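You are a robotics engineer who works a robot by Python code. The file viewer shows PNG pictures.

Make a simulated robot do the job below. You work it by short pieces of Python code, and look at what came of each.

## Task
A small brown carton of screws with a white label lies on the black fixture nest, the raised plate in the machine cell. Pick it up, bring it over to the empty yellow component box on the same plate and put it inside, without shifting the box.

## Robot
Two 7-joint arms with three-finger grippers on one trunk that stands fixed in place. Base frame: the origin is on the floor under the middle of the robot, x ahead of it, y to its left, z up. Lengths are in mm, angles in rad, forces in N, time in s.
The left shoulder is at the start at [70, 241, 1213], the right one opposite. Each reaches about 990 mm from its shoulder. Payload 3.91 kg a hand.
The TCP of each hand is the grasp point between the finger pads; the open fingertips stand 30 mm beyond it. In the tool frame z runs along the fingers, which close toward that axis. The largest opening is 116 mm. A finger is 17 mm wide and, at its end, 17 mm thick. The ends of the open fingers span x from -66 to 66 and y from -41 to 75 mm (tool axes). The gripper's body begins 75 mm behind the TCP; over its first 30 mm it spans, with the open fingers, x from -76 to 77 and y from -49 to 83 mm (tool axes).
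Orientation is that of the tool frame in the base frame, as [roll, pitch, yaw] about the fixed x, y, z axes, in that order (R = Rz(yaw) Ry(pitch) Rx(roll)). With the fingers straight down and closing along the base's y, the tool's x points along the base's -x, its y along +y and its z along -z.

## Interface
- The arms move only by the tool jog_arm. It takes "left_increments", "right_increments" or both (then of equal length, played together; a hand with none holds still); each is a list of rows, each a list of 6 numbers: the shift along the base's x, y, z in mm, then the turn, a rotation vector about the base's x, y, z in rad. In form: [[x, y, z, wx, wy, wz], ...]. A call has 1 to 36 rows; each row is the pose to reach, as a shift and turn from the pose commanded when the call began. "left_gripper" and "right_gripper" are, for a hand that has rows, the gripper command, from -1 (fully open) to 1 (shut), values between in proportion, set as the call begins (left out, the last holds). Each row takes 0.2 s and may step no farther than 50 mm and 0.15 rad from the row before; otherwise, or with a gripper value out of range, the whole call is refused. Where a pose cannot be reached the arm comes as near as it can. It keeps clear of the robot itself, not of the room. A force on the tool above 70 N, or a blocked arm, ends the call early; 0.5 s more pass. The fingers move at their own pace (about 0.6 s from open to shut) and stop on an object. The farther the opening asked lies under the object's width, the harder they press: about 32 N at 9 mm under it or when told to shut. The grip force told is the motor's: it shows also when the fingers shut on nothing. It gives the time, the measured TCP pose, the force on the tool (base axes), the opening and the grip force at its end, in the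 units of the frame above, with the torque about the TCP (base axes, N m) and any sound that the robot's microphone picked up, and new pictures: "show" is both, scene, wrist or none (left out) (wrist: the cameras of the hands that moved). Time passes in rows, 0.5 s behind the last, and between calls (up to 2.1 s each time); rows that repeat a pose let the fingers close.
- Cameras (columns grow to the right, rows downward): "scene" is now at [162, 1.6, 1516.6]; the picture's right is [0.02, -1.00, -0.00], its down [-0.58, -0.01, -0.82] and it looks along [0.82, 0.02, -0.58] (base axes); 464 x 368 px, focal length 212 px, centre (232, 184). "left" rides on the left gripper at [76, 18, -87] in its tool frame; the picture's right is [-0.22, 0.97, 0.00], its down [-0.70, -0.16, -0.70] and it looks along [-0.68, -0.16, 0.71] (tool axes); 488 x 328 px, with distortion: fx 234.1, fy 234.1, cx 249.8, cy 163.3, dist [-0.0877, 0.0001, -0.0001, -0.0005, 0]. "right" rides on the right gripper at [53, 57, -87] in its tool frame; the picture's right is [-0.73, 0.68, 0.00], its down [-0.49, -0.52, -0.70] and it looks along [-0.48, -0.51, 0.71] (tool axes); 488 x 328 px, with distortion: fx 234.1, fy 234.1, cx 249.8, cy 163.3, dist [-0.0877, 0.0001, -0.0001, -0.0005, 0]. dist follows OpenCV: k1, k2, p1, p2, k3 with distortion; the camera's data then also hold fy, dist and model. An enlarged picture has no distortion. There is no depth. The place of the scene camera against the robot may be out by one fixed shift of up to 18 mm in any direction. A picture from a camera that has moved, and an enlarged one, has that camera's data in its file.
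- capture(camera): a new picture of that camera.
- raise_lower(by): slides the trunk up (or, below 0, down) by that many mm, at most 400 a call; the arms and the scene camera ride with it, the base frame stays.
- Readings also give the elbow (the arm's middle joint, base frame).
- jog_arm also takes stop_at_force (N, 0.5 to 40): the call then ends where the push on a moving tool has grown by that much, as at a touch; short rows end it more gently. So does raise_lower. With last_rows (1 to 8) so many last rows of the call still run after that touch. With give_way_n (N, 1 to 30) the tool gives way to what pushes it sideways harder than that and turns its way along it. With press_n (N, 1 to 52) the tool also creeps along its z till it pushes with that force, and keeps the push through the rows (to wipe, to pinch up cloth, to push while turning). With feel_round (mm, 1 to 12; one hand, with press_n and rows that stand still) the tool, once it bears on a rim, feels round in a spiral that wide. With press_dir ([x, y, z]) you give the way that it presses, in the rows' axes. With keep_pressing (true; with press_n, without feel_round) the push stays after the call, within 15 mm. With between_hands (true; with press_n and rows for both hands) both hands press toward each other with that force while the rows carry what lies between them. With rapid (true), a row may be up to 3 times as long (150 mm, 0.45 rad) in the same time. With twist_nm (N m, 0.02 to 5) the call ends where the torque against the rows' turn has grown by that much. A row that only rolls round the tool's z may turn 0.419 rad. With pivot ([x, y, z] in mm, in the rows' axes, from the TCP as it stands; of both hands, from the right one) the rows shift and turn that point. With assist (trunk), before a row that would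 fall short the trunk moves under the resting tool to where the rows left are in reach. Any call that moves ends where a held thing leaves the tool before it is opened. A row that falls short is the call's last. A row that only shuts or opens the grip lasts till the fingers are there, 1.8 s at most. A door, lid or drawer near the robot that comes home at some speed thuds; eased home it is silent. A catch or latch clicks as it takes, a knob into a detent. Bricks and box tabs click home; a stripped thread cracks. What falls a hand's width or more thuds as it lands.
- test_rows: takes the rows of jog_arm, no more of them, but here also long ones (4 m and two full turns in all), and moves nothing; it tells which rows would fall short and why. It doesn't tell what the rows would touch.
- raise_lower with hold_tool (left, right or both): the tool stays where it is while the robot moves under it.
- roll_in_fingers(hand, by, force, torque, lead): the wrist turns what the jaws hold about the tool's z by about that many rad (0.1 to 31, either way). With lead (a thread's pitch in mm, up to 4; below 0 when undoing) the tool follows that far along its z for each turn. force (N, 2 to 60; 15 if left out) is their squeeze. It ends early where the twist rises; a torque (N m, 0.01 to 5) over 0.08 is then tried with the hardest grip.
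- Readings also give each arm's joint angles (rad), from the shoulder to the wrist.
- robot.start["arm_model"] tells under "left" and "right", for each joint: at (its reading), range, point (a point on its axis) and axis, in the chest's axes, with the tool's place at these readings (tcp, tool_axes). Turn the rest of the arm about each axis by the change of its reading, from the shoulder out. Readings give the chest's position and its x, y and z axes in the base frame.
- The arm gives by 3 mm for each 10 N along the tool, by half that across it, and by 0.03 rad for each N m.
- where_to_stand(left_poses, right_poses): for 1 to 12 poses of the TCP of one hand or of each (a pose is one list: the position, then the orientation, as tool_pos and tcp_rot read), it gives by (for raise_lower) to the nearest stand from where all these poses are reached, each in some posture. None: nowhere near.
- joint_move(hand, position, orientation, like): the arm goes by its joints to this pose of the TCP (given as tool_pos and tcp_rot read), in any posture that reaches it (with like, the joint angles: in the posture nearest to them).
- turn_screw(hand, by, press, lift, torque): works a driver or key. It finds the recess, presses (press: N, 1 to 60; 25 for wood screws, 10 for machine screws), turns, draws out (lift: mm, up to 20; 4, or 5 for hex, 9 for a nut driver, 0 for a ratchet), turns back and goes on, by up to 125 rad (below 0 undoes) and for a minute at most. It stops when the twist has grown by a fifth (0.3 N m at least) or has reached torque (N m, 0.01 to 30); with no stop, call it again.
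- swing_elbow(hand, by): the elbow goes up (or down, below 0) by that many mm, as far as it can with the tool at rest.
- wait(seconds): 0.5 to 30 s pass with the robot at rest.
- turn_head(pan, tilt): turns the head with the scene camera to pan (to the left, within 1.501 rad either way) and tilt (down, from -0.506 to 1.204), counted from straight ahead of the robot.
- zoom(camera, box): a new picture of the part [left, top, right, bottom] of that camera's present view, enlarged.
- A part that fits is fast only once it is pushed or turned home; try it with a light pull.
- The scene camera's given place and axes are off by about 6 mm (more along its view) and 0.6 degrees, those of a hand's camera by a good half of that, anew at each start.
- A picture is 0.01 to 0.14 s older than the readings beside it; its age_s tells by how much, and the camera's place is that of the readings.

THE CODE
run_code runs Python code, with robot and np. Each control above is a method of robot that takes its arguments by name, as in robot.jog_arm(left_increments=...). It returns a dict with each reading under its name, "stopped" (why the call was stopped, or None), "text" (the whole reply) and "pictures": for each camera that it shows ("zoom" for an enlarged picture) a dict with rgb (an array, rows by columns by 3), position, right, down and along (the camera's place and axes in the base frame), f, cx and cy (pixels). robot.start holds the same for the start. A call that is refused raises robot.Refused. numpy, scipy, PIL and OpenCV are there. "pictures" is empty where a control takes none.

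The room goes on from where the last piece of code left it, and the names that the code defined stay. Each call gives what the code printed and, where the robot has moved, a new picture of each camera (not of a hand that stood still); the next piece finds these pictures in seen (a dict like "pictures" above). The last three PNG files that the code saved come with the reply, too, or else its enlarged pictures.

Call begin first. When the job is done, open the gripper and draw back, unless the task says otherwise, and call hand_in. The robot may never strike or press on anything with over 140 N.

Request:
begin()

```text
The code runs in /workdir/runs/start0.
time: 0.0
left_tool_pos: [416.9, 127.5, 1290.3]
left_tcp_rot: [-3.142, -0.001, -3.141]
left_ft_force: [0.4, 0.7, -0.3]
left_wrist_torque: [-0.03, 0.03, 0.03]
left_opening: 116.0
left_grasp_force: 0.0
left_joint angles: [2.965, 0.56, 0.791, 1.981, 0.028, -1.765, 1.422]
left_elbow: [150.6, 418.7, 1529.0]
right_tool_pos: [439.9, -266.3, 1263.5]
right_tcp_rot: [3.14, 0.001, 3.139]
right_ft_force: [0.8, -0.3, 0.0]
right_wrist_torque: [-0.03, 0.01, -0.04]
right_opening: 116.0
right_grasp_force: 0.0
right_joint angles: [1.974, 1.084, 1.854, 2.021, 0.846, 2.773, 3.011]
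right_elbow: [250.3, -552.6, 1298.5]
trunk travel left (down, up): [-750.0, 90.0]
chest position: [3.8, -1.2, 1213.2]
chest axes: [[1.0, -0.0002, -0.0029], [0.0002, 1.0, 0.0007], [0.0029, -0.0007, 1.0]]
head pan, tilt: [0.024, 0.611]
at 0 s; pictures: scene, right, left
```

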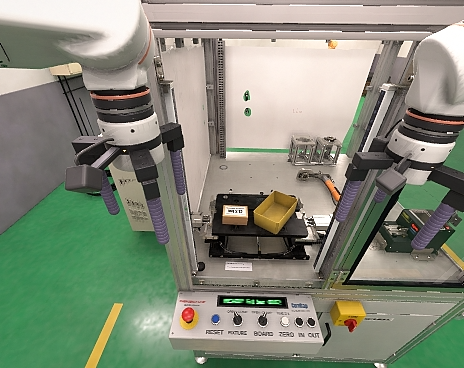

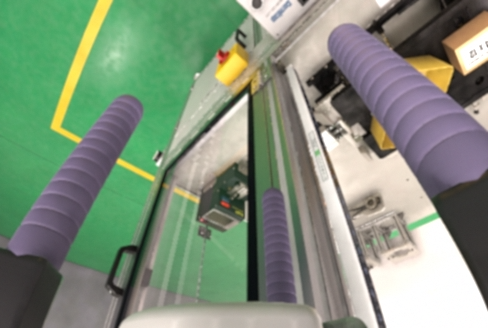

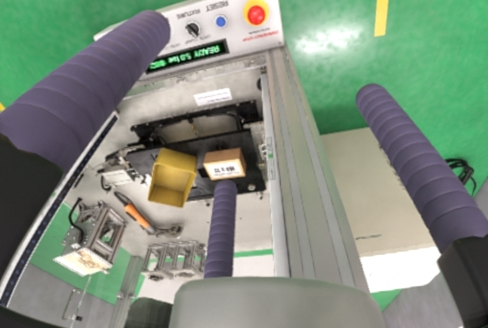

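```python
print(robot.start.keys())
for k,v in robot.start['pictures'].items():
    print(k,{a:b for a,b in v.items() if a!='rgb'})
print(robot.start['arm_model'])
z1=robot.zoom(camera='scene',box=[200,170,320,265])
z2=robot.zoom(camera='left',box=[130,120,280,220])
z3=robot.zoom(camera='scene',box=[130,0,400,300])
for z in (z1,z2,z3):
    print({a:b for a,b in z['pictures']['zoom'].items() if a!='rgb'}, z['pictures']['zoom']['rgb'].shape)
```

```text
dict_keys(['stopped', 'text', 'time', 'left_tool_pos', 'left_tcp_rot', 'left_ft_force', 'left_wrist_torque', 'left_opening', 'left_grasp_force', 'left_joint angles', 'left_elbow', 'right_tool_pos', 'right_tcp_rot', 'right_ft_force', 'right_wrist_torque', 'right_opening', 'right_grasp_force', 'right_joint angles', 'right_elbow', 'trunk travel left (down, up)', 'chest position', 'chest axes', 'head pan, tilt', 'pictures', 'arm_model'])
scene {'position': array([ 162. ,    1.6, 1516.6]), 'right': array([ 2.380e-02, -9.997e-01, -7.000e-04]), 'down': array([-0.5757, -0.0131, -0.8175]), 'along': array([ 0.8173,  0.0199, -0.5759]), 'f': 211.5, 'cx': 232.0, 'cy': 184.0, 'age_s': 0.022}
right {'position': array([ 387.3, -208.6, 1350.1]), 'right': array([0.7335, 0.6797, 0.0009]), 'down': array([ 0.4857, -0.5251,  0.699 ]), 'along': array([ 0.4755, -0.5123, -0.7151]), 'f': 234.1, 'cx': 249.8, 'cy': 163.3, 'fy': 234.1, 'dist': array([-0.0877,  0.0001, -0.0001, -0.0005,  0.    ]), 'model': 'radial', 'age_s': 0.039}
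left {'position': array([ 341.2,  146.3, 1378. ]), 'right': array([2.234e-01, 9.747e-01, 7.000e-04]), 'down': array([ 0.6965, -0.1601,  0.6994]), 'along': array([ 0.6819, -0.1557, -0.7147]), 'f': 234.1, 'cx': 249.8, 'cy': 163.3, 'fy': 234.1, 'dist': array([-0.0877,  0.0001, -0.0001, -0.0005,  0.    ]), 'model': 'radial', 'age_s': 0.028}
{'left': {'at': [2.96619, 0.5599, 0.79116, 1.9813, 0.0274, -1.7647, 1.42279], 'range': [[-1.15192, 2.96706], [-0.40143, 2.56563], [-2.56563, 2.56563], [0.03491, 2.51327], [-2.86234, 2.86234], [-2.86234, 2.86234], [-3.00197, 3.00197]], 'point': [[66.5, 165.9, 0.5], [66.5, 241.8, 0.4], [82.6, 300.8, 93.0], [144.9, 419.0, 317.4], [238.5, 331.7, 332.8], [407.3, 129.0, 305.8], [407.5, 129.0, 250.8]], 'axis': [[0.0, -1.0, 0.0007], [-0.9852, 0.0001, 0.1716], [-0.1454, -0.5317, -0.8343], [0.6365, 0.5953, -0.4904], [-0.6365, 0.7645, 0.102], [-0.859, -0.1271, 0.496], [-0.005, 0.0007, 1.0]], 'slides': [False, False, False, False, False, False, False], 'tcp': [408.4, 128.8, 80.8], 'tool_axes': [[-1.0, 0.0003, -0.005], [0.0003, 1.0, -0.0007], [0.005, -0.0007, -1.0]]}, 'right': {'at': [1.97344, 1.08455, 1.85424, 2.02109, 0.84614, 2.77403, 3.01122], 'range': [[-1.15192, 2.96706], [-0.40143, 2.56563], [-2.56563, 2.56563], [0.03491, 2.51327], [-2.86234, 2.86234], [-2.86234, 2.86234], [-3.00197, 3.00197]], 'point': [[66.5, -164.3, 0.7], [66.5, -240.2, 0.7], [114.1, -338.3, 21.3], [247.2, -552.8, 88.4], [321.1, -473.9, 158.6], [431.4, -264.7, 278.5], [431.7, -264.7, 223.5]], 'axis': [[0.0, -1.0, 0.0007], [0.3945, -0.0006, -0.9189], [0.4294, -0.884, 0.1849], [-0.606, -0.1302, 0.7847], [0.416, 0.789, 0.4522], [0.1164, 0.8587, -0.4992], [0.0054, 0.0005, -1.0]], 'slides': [False, False, False, False, False, False, False], 'tcp': [432.6, -264.6, 53.5], 'tool_axes':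 [[-1.0, 0.0013, -0.0054], [0.0013, 1.0, 0.0005], [0.0054, 0.0005, -1.0]]}}
{'position': array([ 162. ,    1.6, 1516.6]), 'right': array([ 2.380e-02, -9.997e-01, -7.000e-04]), 'down': array([-0.5757, -0.0131, -0.8175]), 'along': array([ 0.8173,  0.0199, -0.5759]), 'f': 817.8, 'cx': 123.7, 'cy': 54.5, 'age_s': 0.022} (368, 464, 3)
{'position': array([ 341.2,  146.3, 1378. ]), 'right': array([2.234e-01, 9.747e-01, 7.000e-04]), 'down': array([ 0.6965, -0.1601,  0.6994]), 'along': array([ 0.6819, -0.1557, -0.7147]), 'f': 743.1, 'cx': 391.5, 'cy': 141.5, 'age_s': 0.028} (327, 488, 3)
{'position': array([ 162. ,    1.6, 1516.6]), 'right': array([ 2.380e-02, -9.997e-01, -7.000e-04]), 'down': array([-0.5757, -0.0131, -0.8175]), 'along': array([ 0.8173,  0.0199, -0.5759]), 'f': 259.4, 'cx': 191.5, 'cy': 225.7, 'age_s': 0.022} (368, 464, 3)
at 0 s; pictures: 002_zoom.png, 003_zoom.png, 004_zoom.png
```

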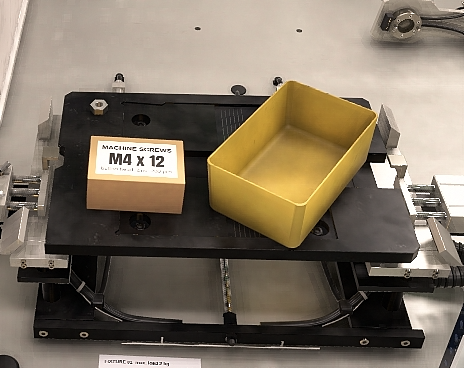

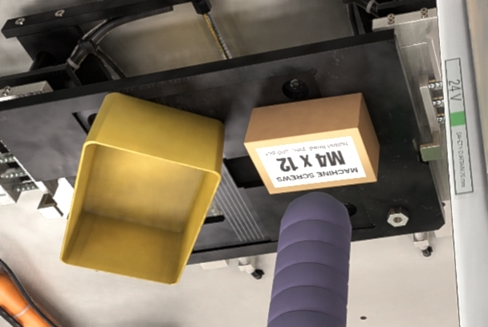

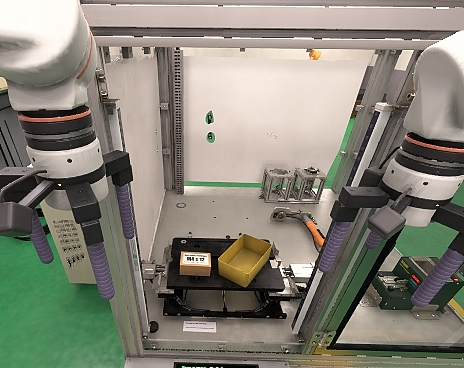

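```python
import cv2
from PIL import Image
from scipy.spatial.transform import Rotation as Rot
np.set_printoptions(precision=1,suppress=True)
def ray(c,u,v):
    if 'dist' in c and c.get('dist') is not None:
        K=np.array([[c['f'],0,c['cx']],[0,c.get('fy',c['f']),c['cy']],[0,0,1.]])
        x,y=cv2.undistortPoints(np.array([[[u,v]]],float),K,np.array(c['dist'],float))[0,0]
    else:
        x=(u-c['cx'])/c['f'];y=(v-c['cy'])/c['f']
    d=np.array(c['along'])+x*np.array(c['right'])+y*np.array(c['down'])
    return np.array(c['position'],float),d/np.linalg.norm(d)
def tri(*obs):
    A=np.zeros((3,3));b=np.zeros(3);rs=[ray(*o) for o in obs]
    for p,d in rs:
        M=np.eye(3)-np.outer(d,d);A+=M;b+=M@p
    X=np.linalg.solve(A,b)
    return X,[round(float(np.linalg.norm((np.eye(3)-np.outer(d,d))@(X-p))),1) for p,d in rs]
def onz(c,u,v,z):
    p,d=ray(c,u,v);return p+d*(z-p[2])/d[2]
def proj(c,X):
    q=np.array(X,float)-c['position']
    x,y,z=q@c['right'],q@c['down'],q@c['along']
    x/=z;y/=z
    if 'dist' in c and c.get('dist') is not None:
        r2=x*x+y*y;k=1+c['dist'][0]*r2+c['dist'][1]*r2*r2;x*=k;y*=k
    return np.array([c['cx']+c['f']*x,c['cy']+c['f']*y])
S=z1['pictures']['zoom'];L=z2['pictures']['zoom']
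pts={'c_far_left':((91,137),(377,181)),'c_far_right':((183,141),(270,194)),'c_near_left':((87,179),(358,127)),'c_near_right':((185,184),(244,143)),
'c_nl_bottom':((86,208),(362,93)),'c_nr_bot':((182,213),(252,108)),
'b_left':((207,160),(221,175)),'b_near':((301,206),(85,142)),'b_right':((378,114),(61,261)),'b_far':((288,81),(176,284)),'b_near_bot':((295,248),(110,93)),'nut':((99,104),(398,218)),
'plate_nl':((44,244),(394,35))}
for k,(a,b) in pts.items():
    print(k,*tri((S,*a),(L,*b)))
r=robot.turn_head(pan=0,tilt=0.15)
Image.fromarray(r['pictures']['scene']['rgb']).resize((928,736),Image.LANCZOS).save('a.png')
Sup=r['pictures']['scene']
print({a:b for a,b in Sup.items() if a!='rgb'})
Image.fromarray(robot.start['pictures']['left']['rgb']).resize((976,656),Image.LANCZOS).save('b.png')
Image.fromarray(robot.start['pictures']['scene']['rgb']).resize((1392,1104),Image.LANCZOS).save('c.png')
```

```text
c_far_left [ 729.7   46.6 1016.8] [5.3, 5.3]
c_far_right [ 736.6  -38.7 1007. ] [5.7, 5.7]
c_near_left [ 672.2   47.2 1019.3] [5.2, 5.2]
c_near_right [ 679.7  -38.1 1007.7] [5.3, 5.3]
c_nl_bottom [671.1  49.1 985.6] [4.9, 4.9]
c_nr_bot [677.8 -36.5 973.5] [5.5, 5.5]
b_left [ 691.6  -57.2 1024.6] [5.9, 5.9]
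b_near [ 635.9 -130.2 1028.4] [4.7, 4.7]
b_right [ 761.3 -222.8 1021.9] [6.3, 6.3]
b_far [ 811.4 -145.5 1022. ] [6.1, 6.1]
b_near_bot [ 642.7 -133.   970.4] [4.9, 4.9]
nut [813.3  44.  986.1] [7.5, 7.5]
plate_nl [624.8  82.  989.7] [5.3, 5.3]
{'position': array([ 170.8,   -1.2, 1569.2]), 'right': array([-0., -1., -0.]), 'down': array([-0.2,  0. , -1. ]), 'along': array([ 1. , -0. , -0.2]), 'f': 211.5, 'cx': 232.0, 'cy': 184.0, 'age_s': 0.037}
at 1 s; pictures: scene, a.png, b.png, c.png
```

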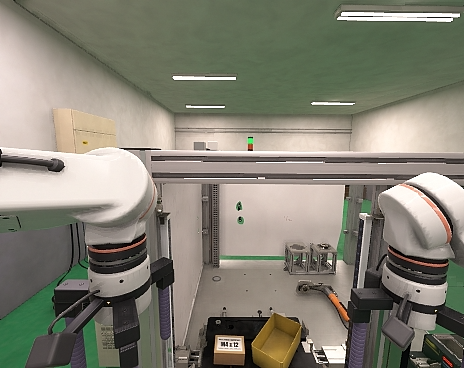

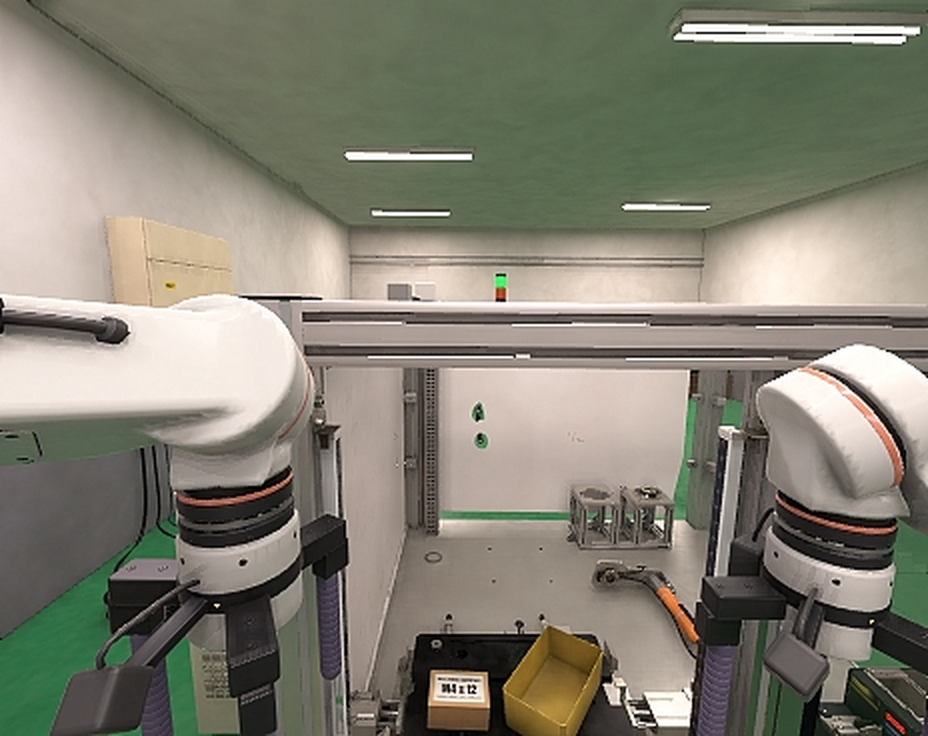

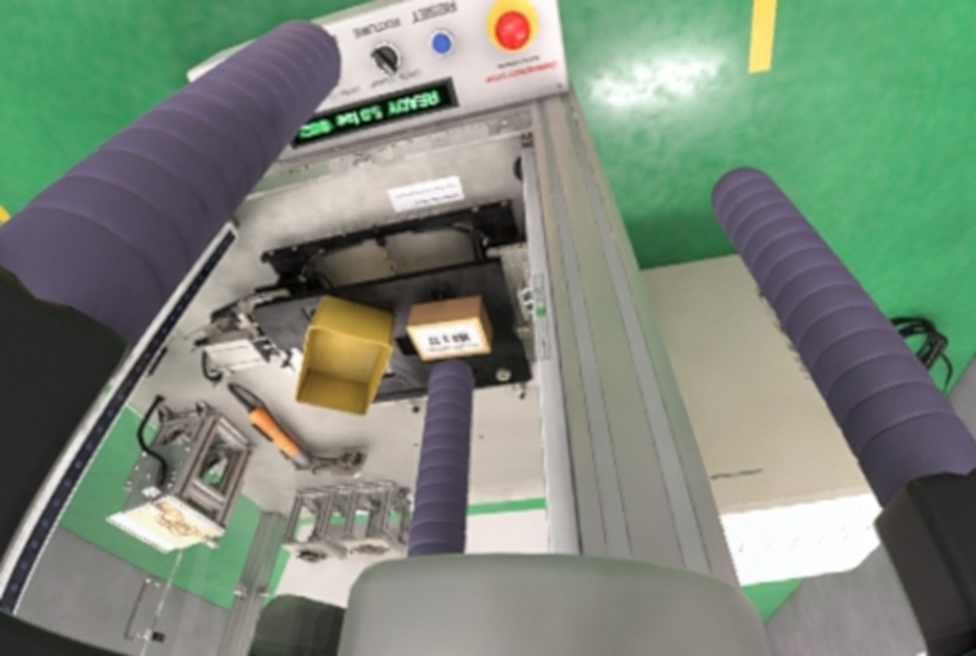

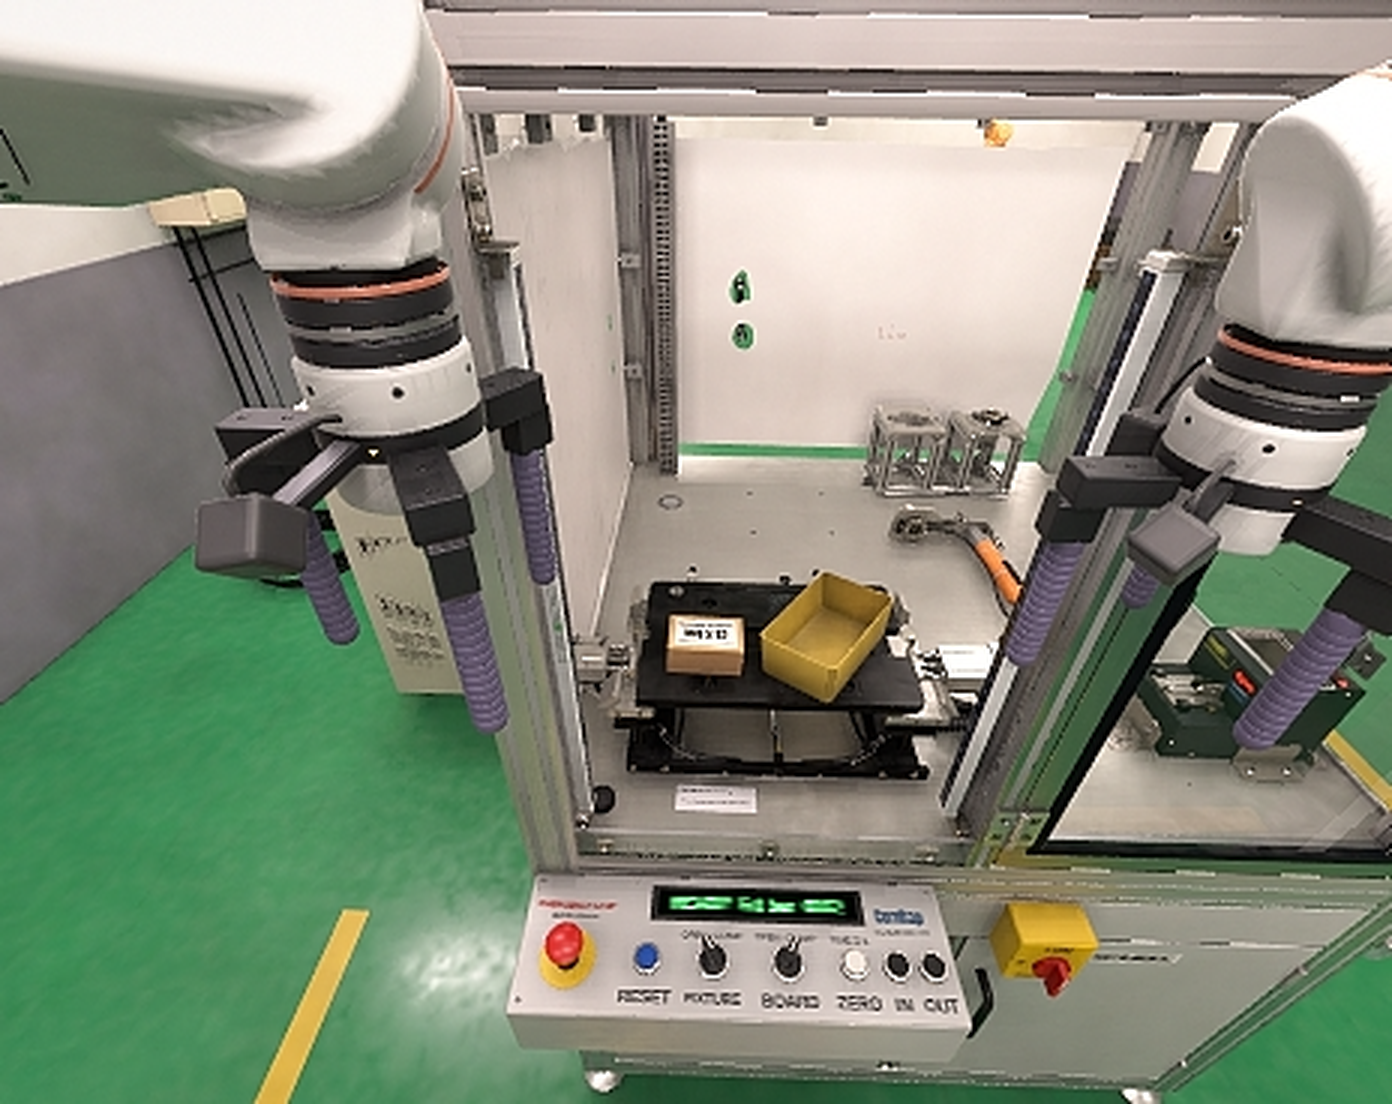

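```python
S0=robot.start['pictures']['scene'];L0=robot.start['pictures']['left'];R0=robot.start['pictures']['right']
print(r['text'])
print('rc bottom',tri((S0,950/3,812/3),(L0,235/2,228/2)))
print('rc bottom R',tri((S0,950/3,812/3),(R0,290,67)))
print('lc bottom',tri((S0,585/3,820/3),(L0,527/2,140/2)))
print('estop',tri((S0,563/3,940/3),(L0,512/2,28/2)))
print('panel corner',tri((S0,537/3,876/3),(L0,568/2,90/2)))
print('label',tri((S0,675/3,812/3),(L0,459/2,176/2)))
print('rc top',tri((S0,1165/3,258/3),(Sup,732/2,430/2)))
print('lc top',tri((S0,500/3,245/3),(Sup,327/2,425/2)))
def onx(c,u,v,x):
    p,d=ray(c,u,v);return p+d*(x-p[0])/d[0]
for x in (500,530,560,590):
    print(x,'bar low',onx(S0,800/3,116/3,x),onx(Sup,250,368/2,x),'bar top',onx(Sup,250,302/2,x),'rc',onx(S0,1142/3,265/3,x),onx(S0,940/3,810/3,x),'lc',onx(S0,522/3,260/3,x),onx(S0,592/3,810/3,x))
r=robot.turn_head(pan=0,tilt=0.611)
Image.fromarray(R0['rgb']).resize((976,656),Image.LANCZOS).save('a.png')
```

```text
time: 1.3
left_tool_pos: [417.1, 127.7, 1290.6]
left_tcp_rot: [3.14, -0.003, -3.141]
left_ft_force: [0.3, 0.4, -0.4]
left_wrist_torque: [0.02, -0.03, 0.02]
left_opening: 116.0
left_grasp_force: 0.0
left_joint angles: [2.965, 0.559, 0.791, 1.979, 0.03, -1.766, 1.422]
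left_elbow: [150.6, 418.7, 1529.0]
right_tool_pos: [440.2, -266.0, 1263.5]
right_tcp_rot: [3.14, -0.001, 3.139]
right_ft_force: [0.4, -0.9, -0.7]
right_wrist_torque: [0.01, -0.05, -0.02]
right_opening: 116.0
right_grasp_force: 0.0
right_joint angles: [1.972, 1.084, 1.854, 2.019, 0.846, 2.773, 3.011]
right_elbow: [250.7, -553.5, 1303.2]
trunk travel left (down, up): [-750.0, 90.0]
chest position: [3.7, -1.2, 1213.2]
chest axes: [[1.0, 0.0, -0.0029], [0.0, 1.0, 0.0007], [0.0029, -0.0007, 1.0]]
head pan, tilt: [-0.002, 0.15]
rc bottom (array([ 588.7, -277.4,  850.7]), [4.7, 4.7])
rc bottom R (array([ 598.1, -292. ,  834.5]), [7.8, 7.8])
lc bottom (array([540.5, 129.2, 901.6]), [2.2, 2.2])
estop (array([440. , 136.1, 865.8]), [0.7, 0.7])
panel corner (array([522. , 184.4, 826.5]), [0.7, 0.7])
label (array([591.3,  37.6, 840.8]), [1.5, 1.5])
rc top (array([ 593.8, -278.5, 1439.1]), [0.6, 0.6])
lc top (array([ 586.4,  134.8, 1446.7]), [2.5, 2.5])
500 bar low [ 500.   -35.9 1512.6] [ 500.   -29.9 1518.6] bar top [ 500.   -29.3 1570. ] rc [ 500.  -207.4 1452.8] [ 500.  -209.4  998.2] lc [ 500.    95.9 1453.9] [500.  105.7 986.7]
530 bar low [ 530.   -39.2 1512.3] [ 530.   -32.5 1514. ] bar top [ 530.   -31.8 1570.1] rc [ 530.  -226.  1447.1] [ 530.  -228.2  952.2] lc [ 530.   104.3 1448.4] [530.  114.9 939.7]
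560 bar low [ 560.   -42.5 1511.9] [ 560.   -35.1 1509.4] bar top [ 560.   -34.4 1570.1] rc [ 560.  -244.6 1441.5] [ 560.  -246.9  906.1] lc [ 560.   112.6 1442.8] [560.  124.2 892.6]
590 bar low [ 590.   -45.9 1511.6] [ 590.   -37.7 1504.8] bar top [ 590.   -36.9 1570.2] rc [ 590.  -263.1 1435.8] [ 590.  -265.6  860.1] lc [ 590.   121.  1437.2] [590.  133.4 845.6]
at 3 s; pictures: scene, a.png
```

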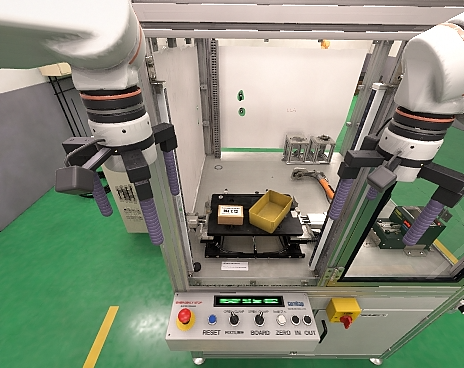

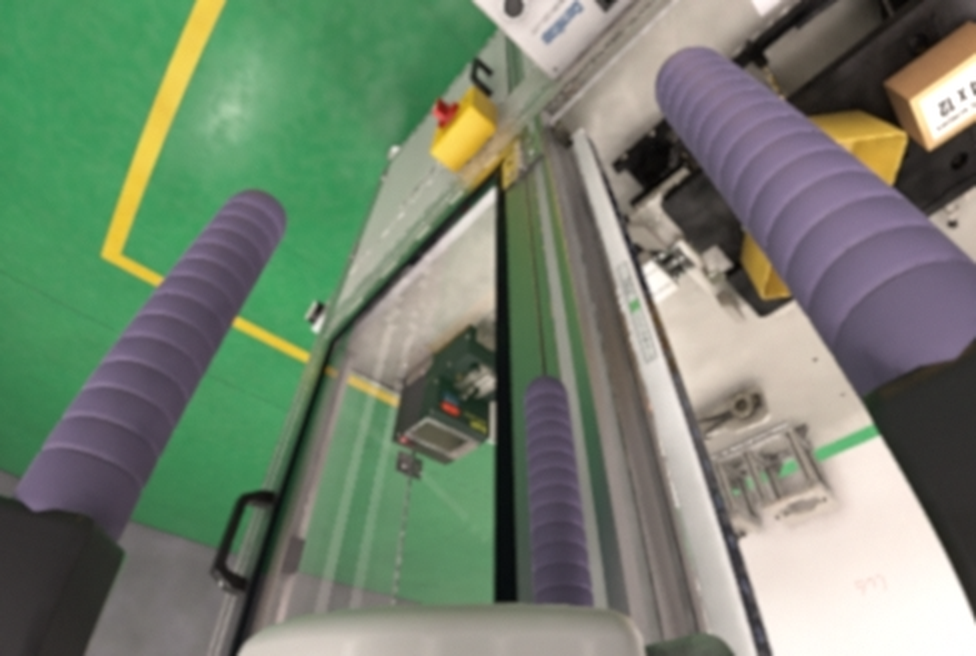

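```python
from scipy.optimize import least_squares
np.set_printoptions(precision=2,suppress=True,linewidth=200)
AM=robot.start['arm_model']
def fk(hand,q,chest=np.array([3.8,-1.2,1213.2]),cax=None):
    m=AM[hand];Rm=np.eye(3);t=np.zeros(3);P=[]
    for i in range(7):
        p=np.array(m['point'][i]);a=np.array(m['axis'][i]);a=a/np.linalg.norm(a)
        P.append(Rm@p+t)
        Ri=Rot.from_rotvec(a*(q[i]-m['at'][i])).as_matrix()
        t=Rm@(p-Ri@p)+t;Rm=Rm@Ri
    P.append(Rm@np.array(m['tcp'])+t)
    T=Rm@np.array(m['tool_axes']).T
    C=np.array(robot.start['chest axes']).T if cax is None else np.array(cax).T
    return np.array(P)@C.T+chest,C@T
P,T=fk('right',robot.start['right_joint angles']);print(P,T)
def Rdown(psi): # psi: turn about base z from the start orientation
    return Rot.from_euler('xyz',[np.pi,0,np.pi+psi]).as_matrix()
def ik(hand,pos,Rt,q0,j3=None,chest=np.array([3.8,-1.2,1213.2])):
    lo,hi=np.array(AM[hand]['range']).T
    def f(q):
        P,T=fk(hand,q,chest)
        e=list(P[-1]-pos)+list(200*Rot.from_matrix(T@Rt.T).as_rotvec())
        if j3 is not None:e.append(100*(q[2]-j3))
        return e
    s=least_squares(f,np.clip(q0,lo+1e-3,hi-1e-3),bounds=(lo,hi))
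    return s.x,np.linalg.norm(s.fun)
def cross(P,x):
    e,w=P[3],P[5]
    return e+(w-e)*(x-e[0])/(w[0]-e[0])
q0=np.array(robot.start['right_joint angles'])
for name,pos,psi in (('pick',[705,12,1010],0.07),('place',[725,-139,1010],0.94),('above',[725,-139,1090],0.94)):
  for dz in (0,-150):
    print(name,dz);q=q0.copy()
    for j3 in np.arange(1.85,2.57,0.24).tolist()+np.arange(1.6,-0.1,-0.3).tolist():
        ch=np.array([3.8,-1.2,1213.2+dz])
        q,e=ik('right',np.array(pos),Rdown(psi),q,j3,ch)
        P,T=fk('right',q,ch)
        print(round(j3,2),round(e,1),q,'elbow',P[3].round(),'x540',cross(P,540).round())
```

```text
[[  70.27 -165.51 1213.59]
 [  70.25 -241.41 1213.54]
 [ 117.93 -339.51 1233.98]
 [ 251.26 -554.   1300.66]
 [ 325.32 -475.12 1370.7 ]
 [ 435.89 -265.95 1490.41]
 [ 436.11 -265.93 1435.41]
 [ 436.74 -265.79 1265.41]] [[-1.  0.  0.]
 [ 0.  1.  0.]
 [-0.  0. -1.]]
pick 0
1.85 18.5 [1.4  0.09 1.97 1.   0.35 2.34 3.  ] elbow [ 438. -244. 1163.] x540 [ 540. -148. 1189.]
2.09 1.9 [1.31 0.1  2.1  1.08 0.18 2.4  3.  ] elbow [ 433. -249. 1134.] x540 [ 540. -146. 1174.]
2.33 0.0 [ 1.2   0.02  2.33  1.09 -0.24  2.61  2.76] elbow [ 424. -224. 1100.] x540 [ 540. -126. 1156.]
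1.6 32.3 [1.53 0.05 1.74 0.85 0.67 2.23 3.  ] elbow [ 441. -228. 1203.] x540 [ 540. -144. 1214.]
1.3 40.4 [ 1.68 -0.03  1.35  0.69  1.17  2.05  3.  ] elbow [ 438. -199. 1248.] x540 [ 540. -127. 1244.]
1.0 42.0 [ 1.8  -0.09  0.99  0.65  1.63  1.9   3.  ] elbow [ 431. -181. 1278.] x540 [ 540. -113. 1264.]
0.7 38.4 [ 1.96 -0.15  0.6   0.78  2.18  1.67  3.  ] elbow [ 417. -169. 1325.] x540 [ 540. -101. 1292.]
0.4 23.0 [ 2.16 -0.28  0.24  1.03  2.75  1.35  3.  ] elbow [ 382. -132. 1383.] x540 [ 540.  -68. 1314.]
0.1 9.1 [ 2.17 -0.36  0.13  1.03  2.86  1.34  3.  ] elbow [ 372. -107. 1383.] x540 [ 540.  -48. 1311.]
pick -150
1.85 1.3 [1.69 0.1  1.86 0.95 0.57 2.42 3.  ] elbow [ 438. -247. 1118.] x540 [ 540. -148. 1162.]
2.09 0.0 [1.58 0.06 2.09 0.96 0.15 2.65 2.8 ] elbow [ 441. -234. 1083.] x540 [ 540. -142. 1140.]
2.33 7.5 [ 1.5   0.01  2.27  0.97 -0.23  2.86  2.57] elbow [ 441. -220. 1057.] x540 [ 540. -134. 1124.]
1.6 12.6 [1.8  0.07 1.64 0.85 0.85 2.32 3.  ] elbow [ 432. -234. 1150.] x540 [ 540. -139. 1183.]
1.3 19.7 [1.93 0.01 1.33 0.76 1.25 2.17 3.  ] elbow [ 420. -214. 1186.] x540 [ 540. -123. 1206.]
1.0 21.0 [ 2.05 -0.05  0.99  0.74  1.67  2.02  3.  ] elbow [ 406. -196. 1217.] x540 [ 540. -107. 1226.]
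0.7 16.7 [ 2.18 -0.12  0.66  0.81  2.12  1.84  3.  ] elbow [ 384. -177. 1252.] x540 [ 540.  -89. 1245.]
0.4 4.5 [ 2.31 -0.22  0.38  0.93  2.51  1.65  3.  ] elbow [ 356. -150. 1283.] x540 [ 540.  -65. 1258.]
0.1 0.0 [ 2.36 -0.37  0.1   0.96  2.84  1.62  2.88] elbow [ 335. -106. 1286.] x540 [ 540.  -41. 1258.]
place 0
1.85 0.0 [1.44 0.44 1.85 1.21 0.63 2.16 2.18] elbow [ 416. -372. 1177.] x540 [ 540. -279. 1200.]
2.09 0.0 [1.31 0.39 2.09 1.21 0.3  2.36 2.01] elbow [ 415. -357. 1137.] x540 [ 540. -269. 1177.]
2.33 0.0 [ 1.19  0.31  2.33  1.21 -0.11  2.6   1.76] elbow [ 412. -331. 1100.] x540 [ 540. -253. 1155.]
1.6 0.0 [1.59 0.46 1.6  1.21 0.93 1.97 2.3 ] elbow [ 416. -378. 1220.] x540 [ 540. -282. 1226.]
1.3 0.0 [1.76 0.44 1.3  1.21 1.26 1.76 2.38] elbow [ 413. -372. 1271.] x540 [ 540. -278. 1256.]
1.0 0.0 [1.93 0.38 1.   1.21 1.59 1.56 2.41] elbow [ 408. -352. 1320.] x540 [ 540. -264. 1285.]
0.7 0.0 [2.07 0.26 0.7  1.21 1.95 1.39 2.37] elbow [ 401. -315. 1366.] x540 [ 540. -240. 1310.]
0.4 0.0 [2.18 0.09 0.4  1.21 2.36 1.25 2.24] elbow [ 392. -261. 1399.] x540 [ 540. -207. 1326.]
0.1 0.0 [ 2.23 -0.12  0.1   1.21  2.81  1.19  2.03] elbow [ 381. -194. 1412.] x540 [ 540. -169. 1330.]
place -150
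1.85 0.0 [1.68 0.39 1.85 1.08 0.57 2.44 1.96] elbow [ 422. -352. 1111.] x540 [ 540. -269. 1159.]
2.09 0.0 [1.56 0.34 2.09 1.08 0.15 2.71 1.73] elbow [ 429. -338. 1075.] x540 [ 540. -263. 1135.]
2.33 10.8 [ 1.48  0.31  2.25  1.11 -0.13  2.86  1.56] elbow [ 431. -331. 1050.] x540 [ 540. -261. 1119.]
1.6 0.0 [1.81 0.41 1.6  1.08 0.91 2.23 2.1 ] elbow [ 413. -358. 1148.] x540 [ 540. -269. 1184.]
1.3 0.0 [1.97 0.39 1.3  1.08 1.27 2.02 2.19] elbow [ 400. -353. 1193.] x540 [ 540. -261. 1211.]
1.0 0.0 [2.12 0.33 1.   1.08 1.62 1.84 2.21] elbow [ 386. -334. 1236.] x540 [ 540. -245. 1236.]
0.7 0.0 [2.25 0.22 0.7  1.08 1.97 1.69 2.17] elbow [ 371. -301. 1274.] x540 [ 540. -224. 1255.]
0.4 0.0 [2.34 0.07 0.4  1.08 2.34 1.58 2.06] elbow [ 357. -253. 1300.] x540 [ 540. -196. 1268.]
0.1 0.0 [ 2.39 -0.12  0.1   1.08  2.7   1.54  1.9 ] elbow [ 345. -196. 1309.] x540 [ 540. -167. 1271.]
above 0
1.85 0.0 [1.57 0.43 1.85 1.17 0.61 2.3  2.08] elbow [ 420. -366. 1221.] x540 [ 540. -277. 1258.]
2.09 0.0 [1.44 0.37 2.09 1.17 0.24 2.53 1.89] elbow [ 424. -351. 1182.] x540 [ 540. -269. 1233.]
2.33 0.2 [ 1.32  0.29  2.33  1.17 -0.27  2.86  1.54] elbow [ 426. -326. 1146.] x540 [ 540. -255. 1211.]
1.6 0.0 [1.71 0.45 1.6  1.17 0.93 2.1  2.21] elbow [ 415. -372. 1262.] x540 [ 540. -278. 1283.]
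1.3 0.0 [1.88 0.43 1.3  1.17 1.28 1.89 2.29] elbow [ 406. -366. 1311.] x540 [ 540. -271. 1313.]
1.0 0.0 [2.04 0.36 1.   1.17 1.61 1.7  2.32] elbow [ 396. -346. 1358.] x540 [ 540. -256. 1339.]
0.7 0.0 [2.18 0.24 0.7  1.17 1.97 1.53 2.28] elbow [ 384. -311. 1400.] x540 [ 540. -232. 1361.]
0.4 0.0 [2.28 0.08 0.4  1.17 2.36 1.41 2.16] elbow [ 371. -258. 1431.] x540 [ 540. -201. 1376.]
0.1 0.0 [ 2.33 -0.12  0.1   1.17  2.76  1.37  1.97] elbow [ 359. -195. 1442.] x540 [ 540. -167. 1379.]
above -150
1.85 0.0 [1.81 0.31 1.85 0.93 0.45 2.63 1.75] elbow [ 420. -326. 1158.] x540 [ 540. -252. 1220.]
2.09 4.8 [1.72 0.29 2.06 0.95 0.07 2.86 1.54] elbow [ 427. -320. 1131.] x540 [ 540. -252. 1201.]
2.33 22.0 [ 1.65  0.3   2.17  1.   -0.01  2.86  1.55] elbow [ 429. -324. 1112.] x540 [ 540. -257. 1189.]
1.6 0.0 [1.92 0.33 1.6  0.93 0.84 2.41 1.92] elbow [ 408. -331. 1189.] x540 [ 540. -251. 1241.]
1.3 0.0 [2.06 0.32 1.3  0.93 1.23 2.2  2.01] elbow [ 393. -326. 1226.] x540 [ 540. -244. 1266.]
1.0 0.0 [2.19 0.26 1.   0.93 1.58 2.03 2.04] elbow [ 377. -310. 1261.] x540 [ 540. -230. 1286.]
0.7 0.0 [2.3  0.17 0.7  0.93 1.93 1.9  2.01] elbow [ 362. -282. 1290.] x540 [ 540. -212. 1303.]
0.4 0.0 [2.38 0.04 0.4  0.93 2.27 1.82 1.93] elbow [ 348. -243. 1311.] x540 [ 540. -190. 1313.]
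0.1 0.0 [ 2.42 -0.11  0.1   0.93  2.6   1.79  1.79] elbow [ 338. -197. 1317.] x540 [ 540. -167. 1316.]
at 3 s; pictures: none, as the robot has not moved
```

```python
state={}
def upd(r):
    state.update({k:v for k,v in r.items() if k not in('pictures','text')});return r
def rep(r,h='right'):
    upd(r)
    P,T=fk(h,r[h+'_joint angles'],np.array(r['chest position']),r['chest axes'])
    print('stop',r['stopped'],'pos',r[h+'_tool_pos'],'rot',r[h+'_tcp_rot'],'F',r[h+'_ft_force'],'open',r[h+'_opening'],'grip',r[h+'_grasp_force'])
    print('  q',r[h+'_joint angles'],'elbow',r[h+'_elbow'],'chest z',r['chest position'][2],'x540',cross(P,540).round() if P[5][0]>540 else None)
    for l in r['text'].split('\n'):
        if any(w in l.lower() for w in('sound','short','thud','click','note','heard')):print('  !!',l)
def rows(d,w=(0,0,0),step=25,astep=0.1,n=None):
    d=np.array(d,float);w=np.array(w,float)
    if n is None:n=max(2,int(np.ceil(max(np.linalg.norm(d)/step,np.linalg.norm(w)/astep))))
    return [list(np.r_[d,w]*(i+1)/n) for i in range(n)]
def goto(pos,psi=None,h='right',step=20,astep=0.1,hold=1,**kw):
    p=np.array(state[h+'_tool_pos']);Rc=Rot.from_euler('xyz',state[h+'_tcp_rot']).as_matrix()
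    w=np.zeros(3) if psi is None else Rot.from_matrix(Rdown(psi)@Rc.T).as_rotvec()
    rr=rows(np.array(pos)-p,w,step,astep);rr=rr+[rr[-1]]*hold
    r=robot.jog_arm(**{h+'_increments':rr},**kw);rep(r,h);return r
upd(r)
r=goto([415,-230,1263])
r=robot.raise_lower(by=-120);rep(r)
r=goto([415,-110,1150],0.5)
r=robot.swing_elbow(hand='right',by=250);rep(r);print(r['text'])
```

```text
stop None pos [426.8, -247.8, 1262.5] rot [3.138, -0.005, -3.133] F [1.0, -0.5, 0.4] open 116.0 grip 0.0
  q [1.904, 1.049, 1.953, 2.056, 0.801, 2.843, 3.025] elbow [267.0, -546.5, 1291.0] chest z 1213.2 x540 None
  !! right hand out of reach, approached as far as the arm can: row 2 (row 2: joint 6, 7 at its end (1 is at the shoulder); short by 8.0 mm and 0.0 rad)
stop None pos [425.6, -248.1, 1144.5] rot [3.138, -0.003, -3.133] F [0.5, -0.1, 0.5] open 116.0 grip 0.0
  q [1.901, 1.047, 1.958, 2.054, 0.791, 2.855, 3.016] elbow [267.7, -545.6, 1170.8] chest z 1091.3 x540 None
stop None pos [416.9, -110.7, 1150.9] rot [-3.139, 0.001, -2.645] F [-0.4, 0.5, -0.5] open 116.0 grip 0.2
  q [1.84, 0.67, 2.046, 2.004, 0.867, 2.763, 2.946] elbow [363.0, -448.6, 1188.8] chest z 1091.3 x540 None
stop None pos [416.6, -108.3, 1149.7] rot [-3.14, 0.0, -2.644] F [0.9, 0.0, 0.6] open 116.0 grip 0.1
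  q [1.861, 0.677, 2.025, 2.004, 0.915, 2.721, 2.978] elbow [358.3, -448.2, 1194.7] chest z 1092.2 x540 None
time: 8.7
left_tool_pos: [415.5, 127.8, 1170.0]
left_tcp_rot: [-3.142, -0.003, -3.141]
left_ft_force: [-1.3, -0.4, 0.4]
left_wrist_torque: [0.0, 0.02, 0.01]
left_opening: 116.0
left_grasp_force: 0.1
left_joint angles: [2.969, 0.559, 0.789, 1.979, 0.031, -1.766, 1.421]
left_elbow: [151.3, 416.7, 1411.2]
right_tool_pos: [416.6, -108.3, 1149.7]
right_tcp_rot: [-3.14, 0.0, -2.644]
right_ft_force: [0.9, 0.0, 0.6]
right_wrist_torque: [0.01, 0.02, 0.01]
right_opening: 116.0
right_grasp_force: 0.1
right_joint angles: [1.861, 0.677, 2.025, 2.004, 0.915, 2.721, 2.978]
right_elbow: [358.3, -448.2, 1194.7]
right hand out of reach, approached as far as the arm can: row 1
trunk travel left (down, up): [-630.0, 210.0]
chest position: [2.8, 0.0, 1092.2]
chest axes: [[1.0, 0.0, -0.003], [0.0, 1.0, 0.0001], [0.003, -0.0001, 1.0]]
head pan, tilt: [-0.002, 0.611]
at 9 s; pictures: scene, right, left
```

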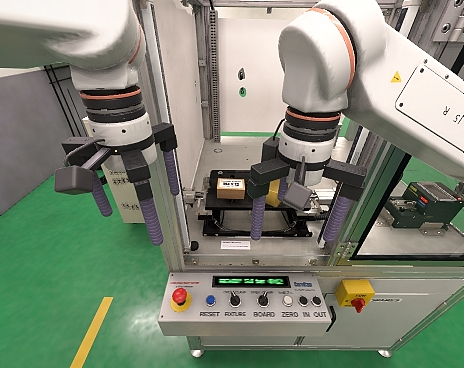

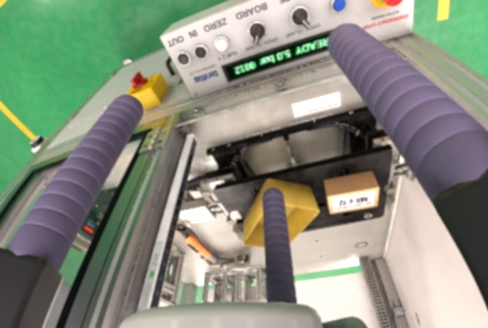

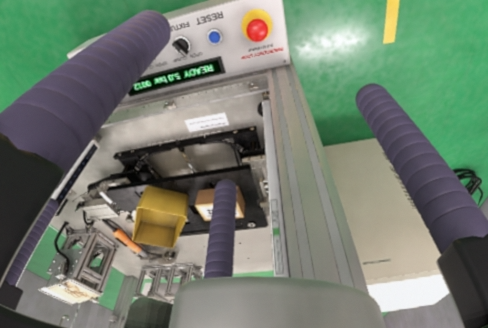

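```python
r=goto([430,-100,1150],2.16)
r=robot.swing_elbow(hand='right',by=250);rep(r)
```

```text
stop None pos [429.9, -102.3, 1149.2] rot [-3.137, 0.004, -0.983] F [-0.4, -0.3, 0.1] open 116.0 grip 0.0
  q [2.054, 0.709, 1.785, 1.967, 1.225, 2.405, 1.461] elbow [331.8, -458.8, 1239.6] chest z 1092.0 x540 None
stop None pos [428.8, -101.4, 1151.0] rot [-3.139, 0.004, -0.983] F [0.1, -0.1, 0.3] open 116.0 grip 0.1
  q [2.941, 0.463, 0.761, 1.969, 2.169, 1.641, 1.347] elbow [161.2, -385.6, 1422.5] chest z 1094.0 x540 None
at 16 s; pictures: scene, right
```

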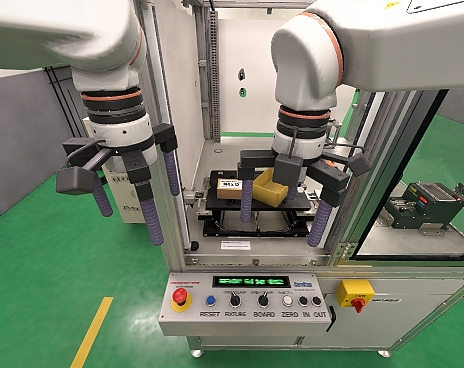

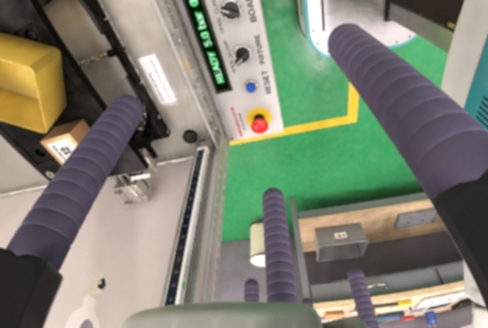

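```python
r=goto([540,-70,1130],2.16)
r=robot.swing_elbow(hand='right',by=100);rep(r)
```

```text
stop None pos [541.8, -70.9, 1127.6] rot [3.135, -0.003, -0.981] F [0.8, 0.5, -0.1] open 116.0 grip 0.1
  q [2.608, 0.368, 0.88, 1.653, 1.977, 1.707, 1.318] elbow [271.0, -351.1, 1386.9] chest z 1092.4 x540 None
stop None pos [542.0, -70.5, 1127.8] rot [3.135, -0.003, -0.983] F [0.0, -0.6, -0.4] open 116.0 grip 0.1
  q [2.864, 0.051, 0.466, 1.655, 2.524, 1.503, 1.04] elbow [197.7, -246.5, 1443.6] chest z 1092.8 x540 None
at 20 s; pictures: scene, right
```

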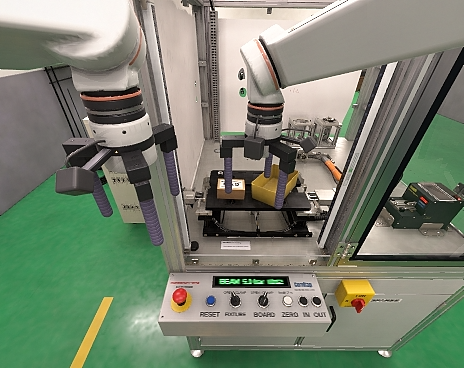

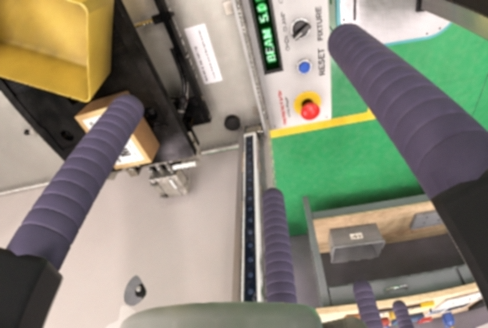

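```python
r=goto([630,-65,1120],2.16)
r=goto([705,-65,1120],2.16,hold=3,show='both')
views={}
def snap(name,cam='right'):
    c=robot.capture(camera=cam)['pictures'][cam];views[name]=(c,dict(state));return c
c=snap('v1');Image.fromarray(c['rgb']).resize((1464,984),Image.BICUBIC).save('a.png')
```

```text
stop None pos [629.0, -64.7, 1121.7] rot [-3.139, 0.0, -0.982] F [0.9, 0.5, 0.1] open 116.0 grip 0.0
  q [2.602, 0.084, 0.562, 1.349, 2.304, 1.63, 1.03] elbow [283.6, -251.3, 1394.7] chest z 1091.8 x540 [ 540. -111. 1360.]
stop None pos [705.5, -66.0, 1118.8] rot [-3.139, 0.0, -0.982] F [-0.3, -0.1, -0.2] open 116.0 grip 0.1
  q [2.4, -0.003, 0.531, 0.983, 2.234, 1.794, 0.859] elbow [340.7, -223.0, 1348.1] chest z 1091.8 x540 [ 540. -135. 1346.]
at 24 s; pictures: scene, right, a.png
```

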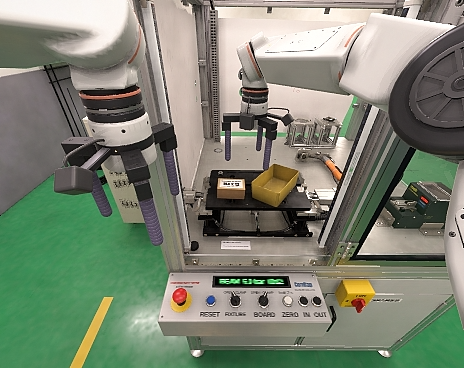

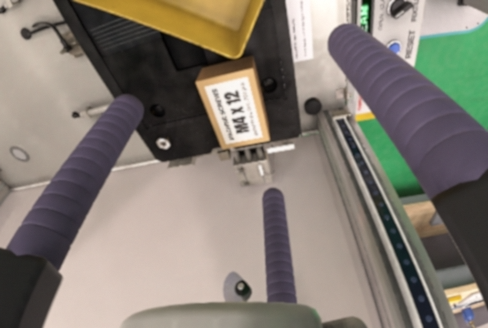

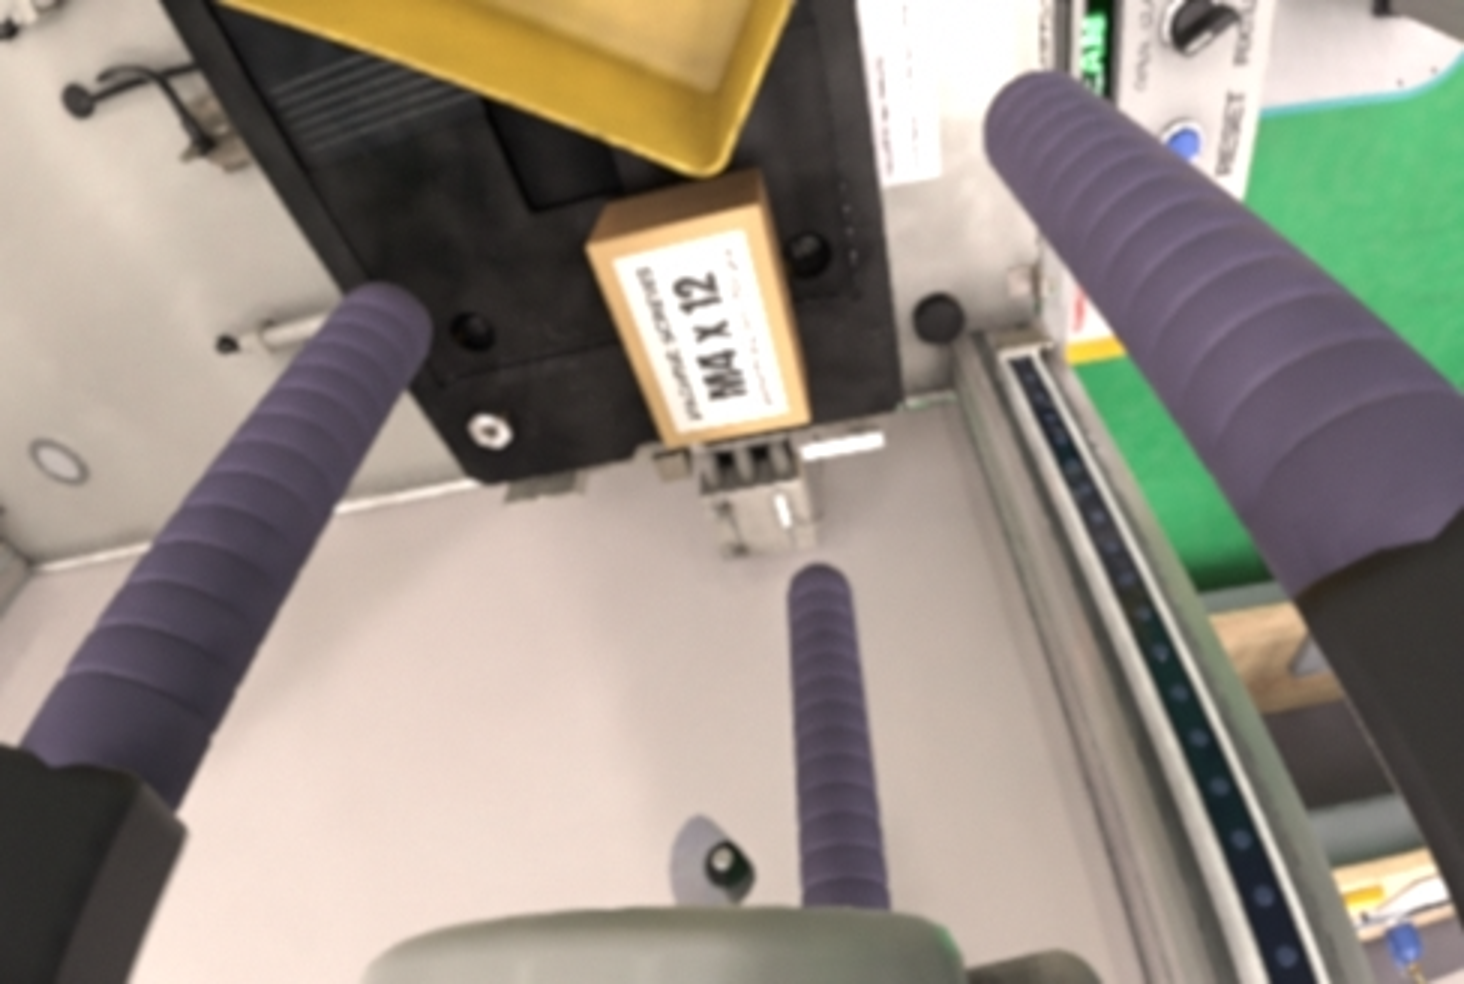

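```python
Z={}
def zoom_on(name,pts,cam='right',margin=10):
    c=snap(name+'_full',cam)
    uv=np.array([proj(c,p) for p in pts]);lo=uv.min(0)-margin;hi=uv.max(0)+margin
    H,W=c['rgb'].shape[:2]
    box=[int(max(0,lo[0])),int(max(0,lo[1])),int(min(W,hi[0])),int(min(H,hi[1]))]
    z=robot.zoom(camera=cam,box=box)['pictures']['zoom'];Z[name]=z
    print(name,box,z['rgb'].shape,z['f'],z['position'])
    return z
def show(names,fn,s=2):
    ims=[Image.fromarray(Z[n]['rgb']) for n in names]
    ims=[i.resize((i.width*s,i.height*s),Image.BICUBIC) for i in ims]
    W=sum(i.width for i in ims);H=max(i.height for i in ims)
    o=Image.new('RGB',(W,H));x=0
    for i in ims:o.paste(i,(x,0));x+=i.width
    o.save(fn)
CP=[[x,y,z] for x in(674,734) for y in(-38,47) for z in(975,1012)]
BP=[[x,y,z] for x,y in((691.6,-57.2),(635.9,-130.2),(761.3,-222.8),(811.4,-145.5)) for z in(970,1025)]
zoom_on('c1',CP);show(['c1'],'a.png')
r=robot.swing_elbow(hand='right',by=40);rep(r)
r=goto([660,-75,1120],0.95,hold=3)
zoom_on('c2',CP);zoom_on('b2',BP);show(['c2'],'b.png');show(['b2'],'c.png')
```

```text
c1 [216, 62, 309, 175] (327, 488, 3) 664.0 [ 687.2 -142.3 1205.2]
stop None pos [705.5, -66.4, 1119.1] rot [-3.139, 0.0, -0.982] F [0.4, -0.9, -0.4] open 116.0 grip 0.2
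  q [2.438, -0.087, 0.367, 0.977, 2.423, 1.768, 0.787] elbow [331.5, -197.9, 1353.3] chest z 1091.5 x540 [ 540. -122. 1349.]
stop None pos [659.9, -73.6, 1119.7] rot [-3.141, -0.002, -2.189] F [1.1, 0.0, -0.6] open 116.0 grip 0.1
  q [2.578, -0.035, 0.393, 1.225, 2.463, 1.649, 2.08] elbow [289.5, -217.7, 1390.5] chest z 1092.8 x540 [ 540. -117. 1361.]
c2 [261, 62, 383, 159] (327, 488, 3) 749.6 [ 581.3  -83.1 1207. ]
b2 [89, 8, 272, 197] (327, 488, 3) 369.8 [ 581.3  -83.1 1207. ]
at 28 s; pictures: scene, right, a.png, b.png, c.png
```

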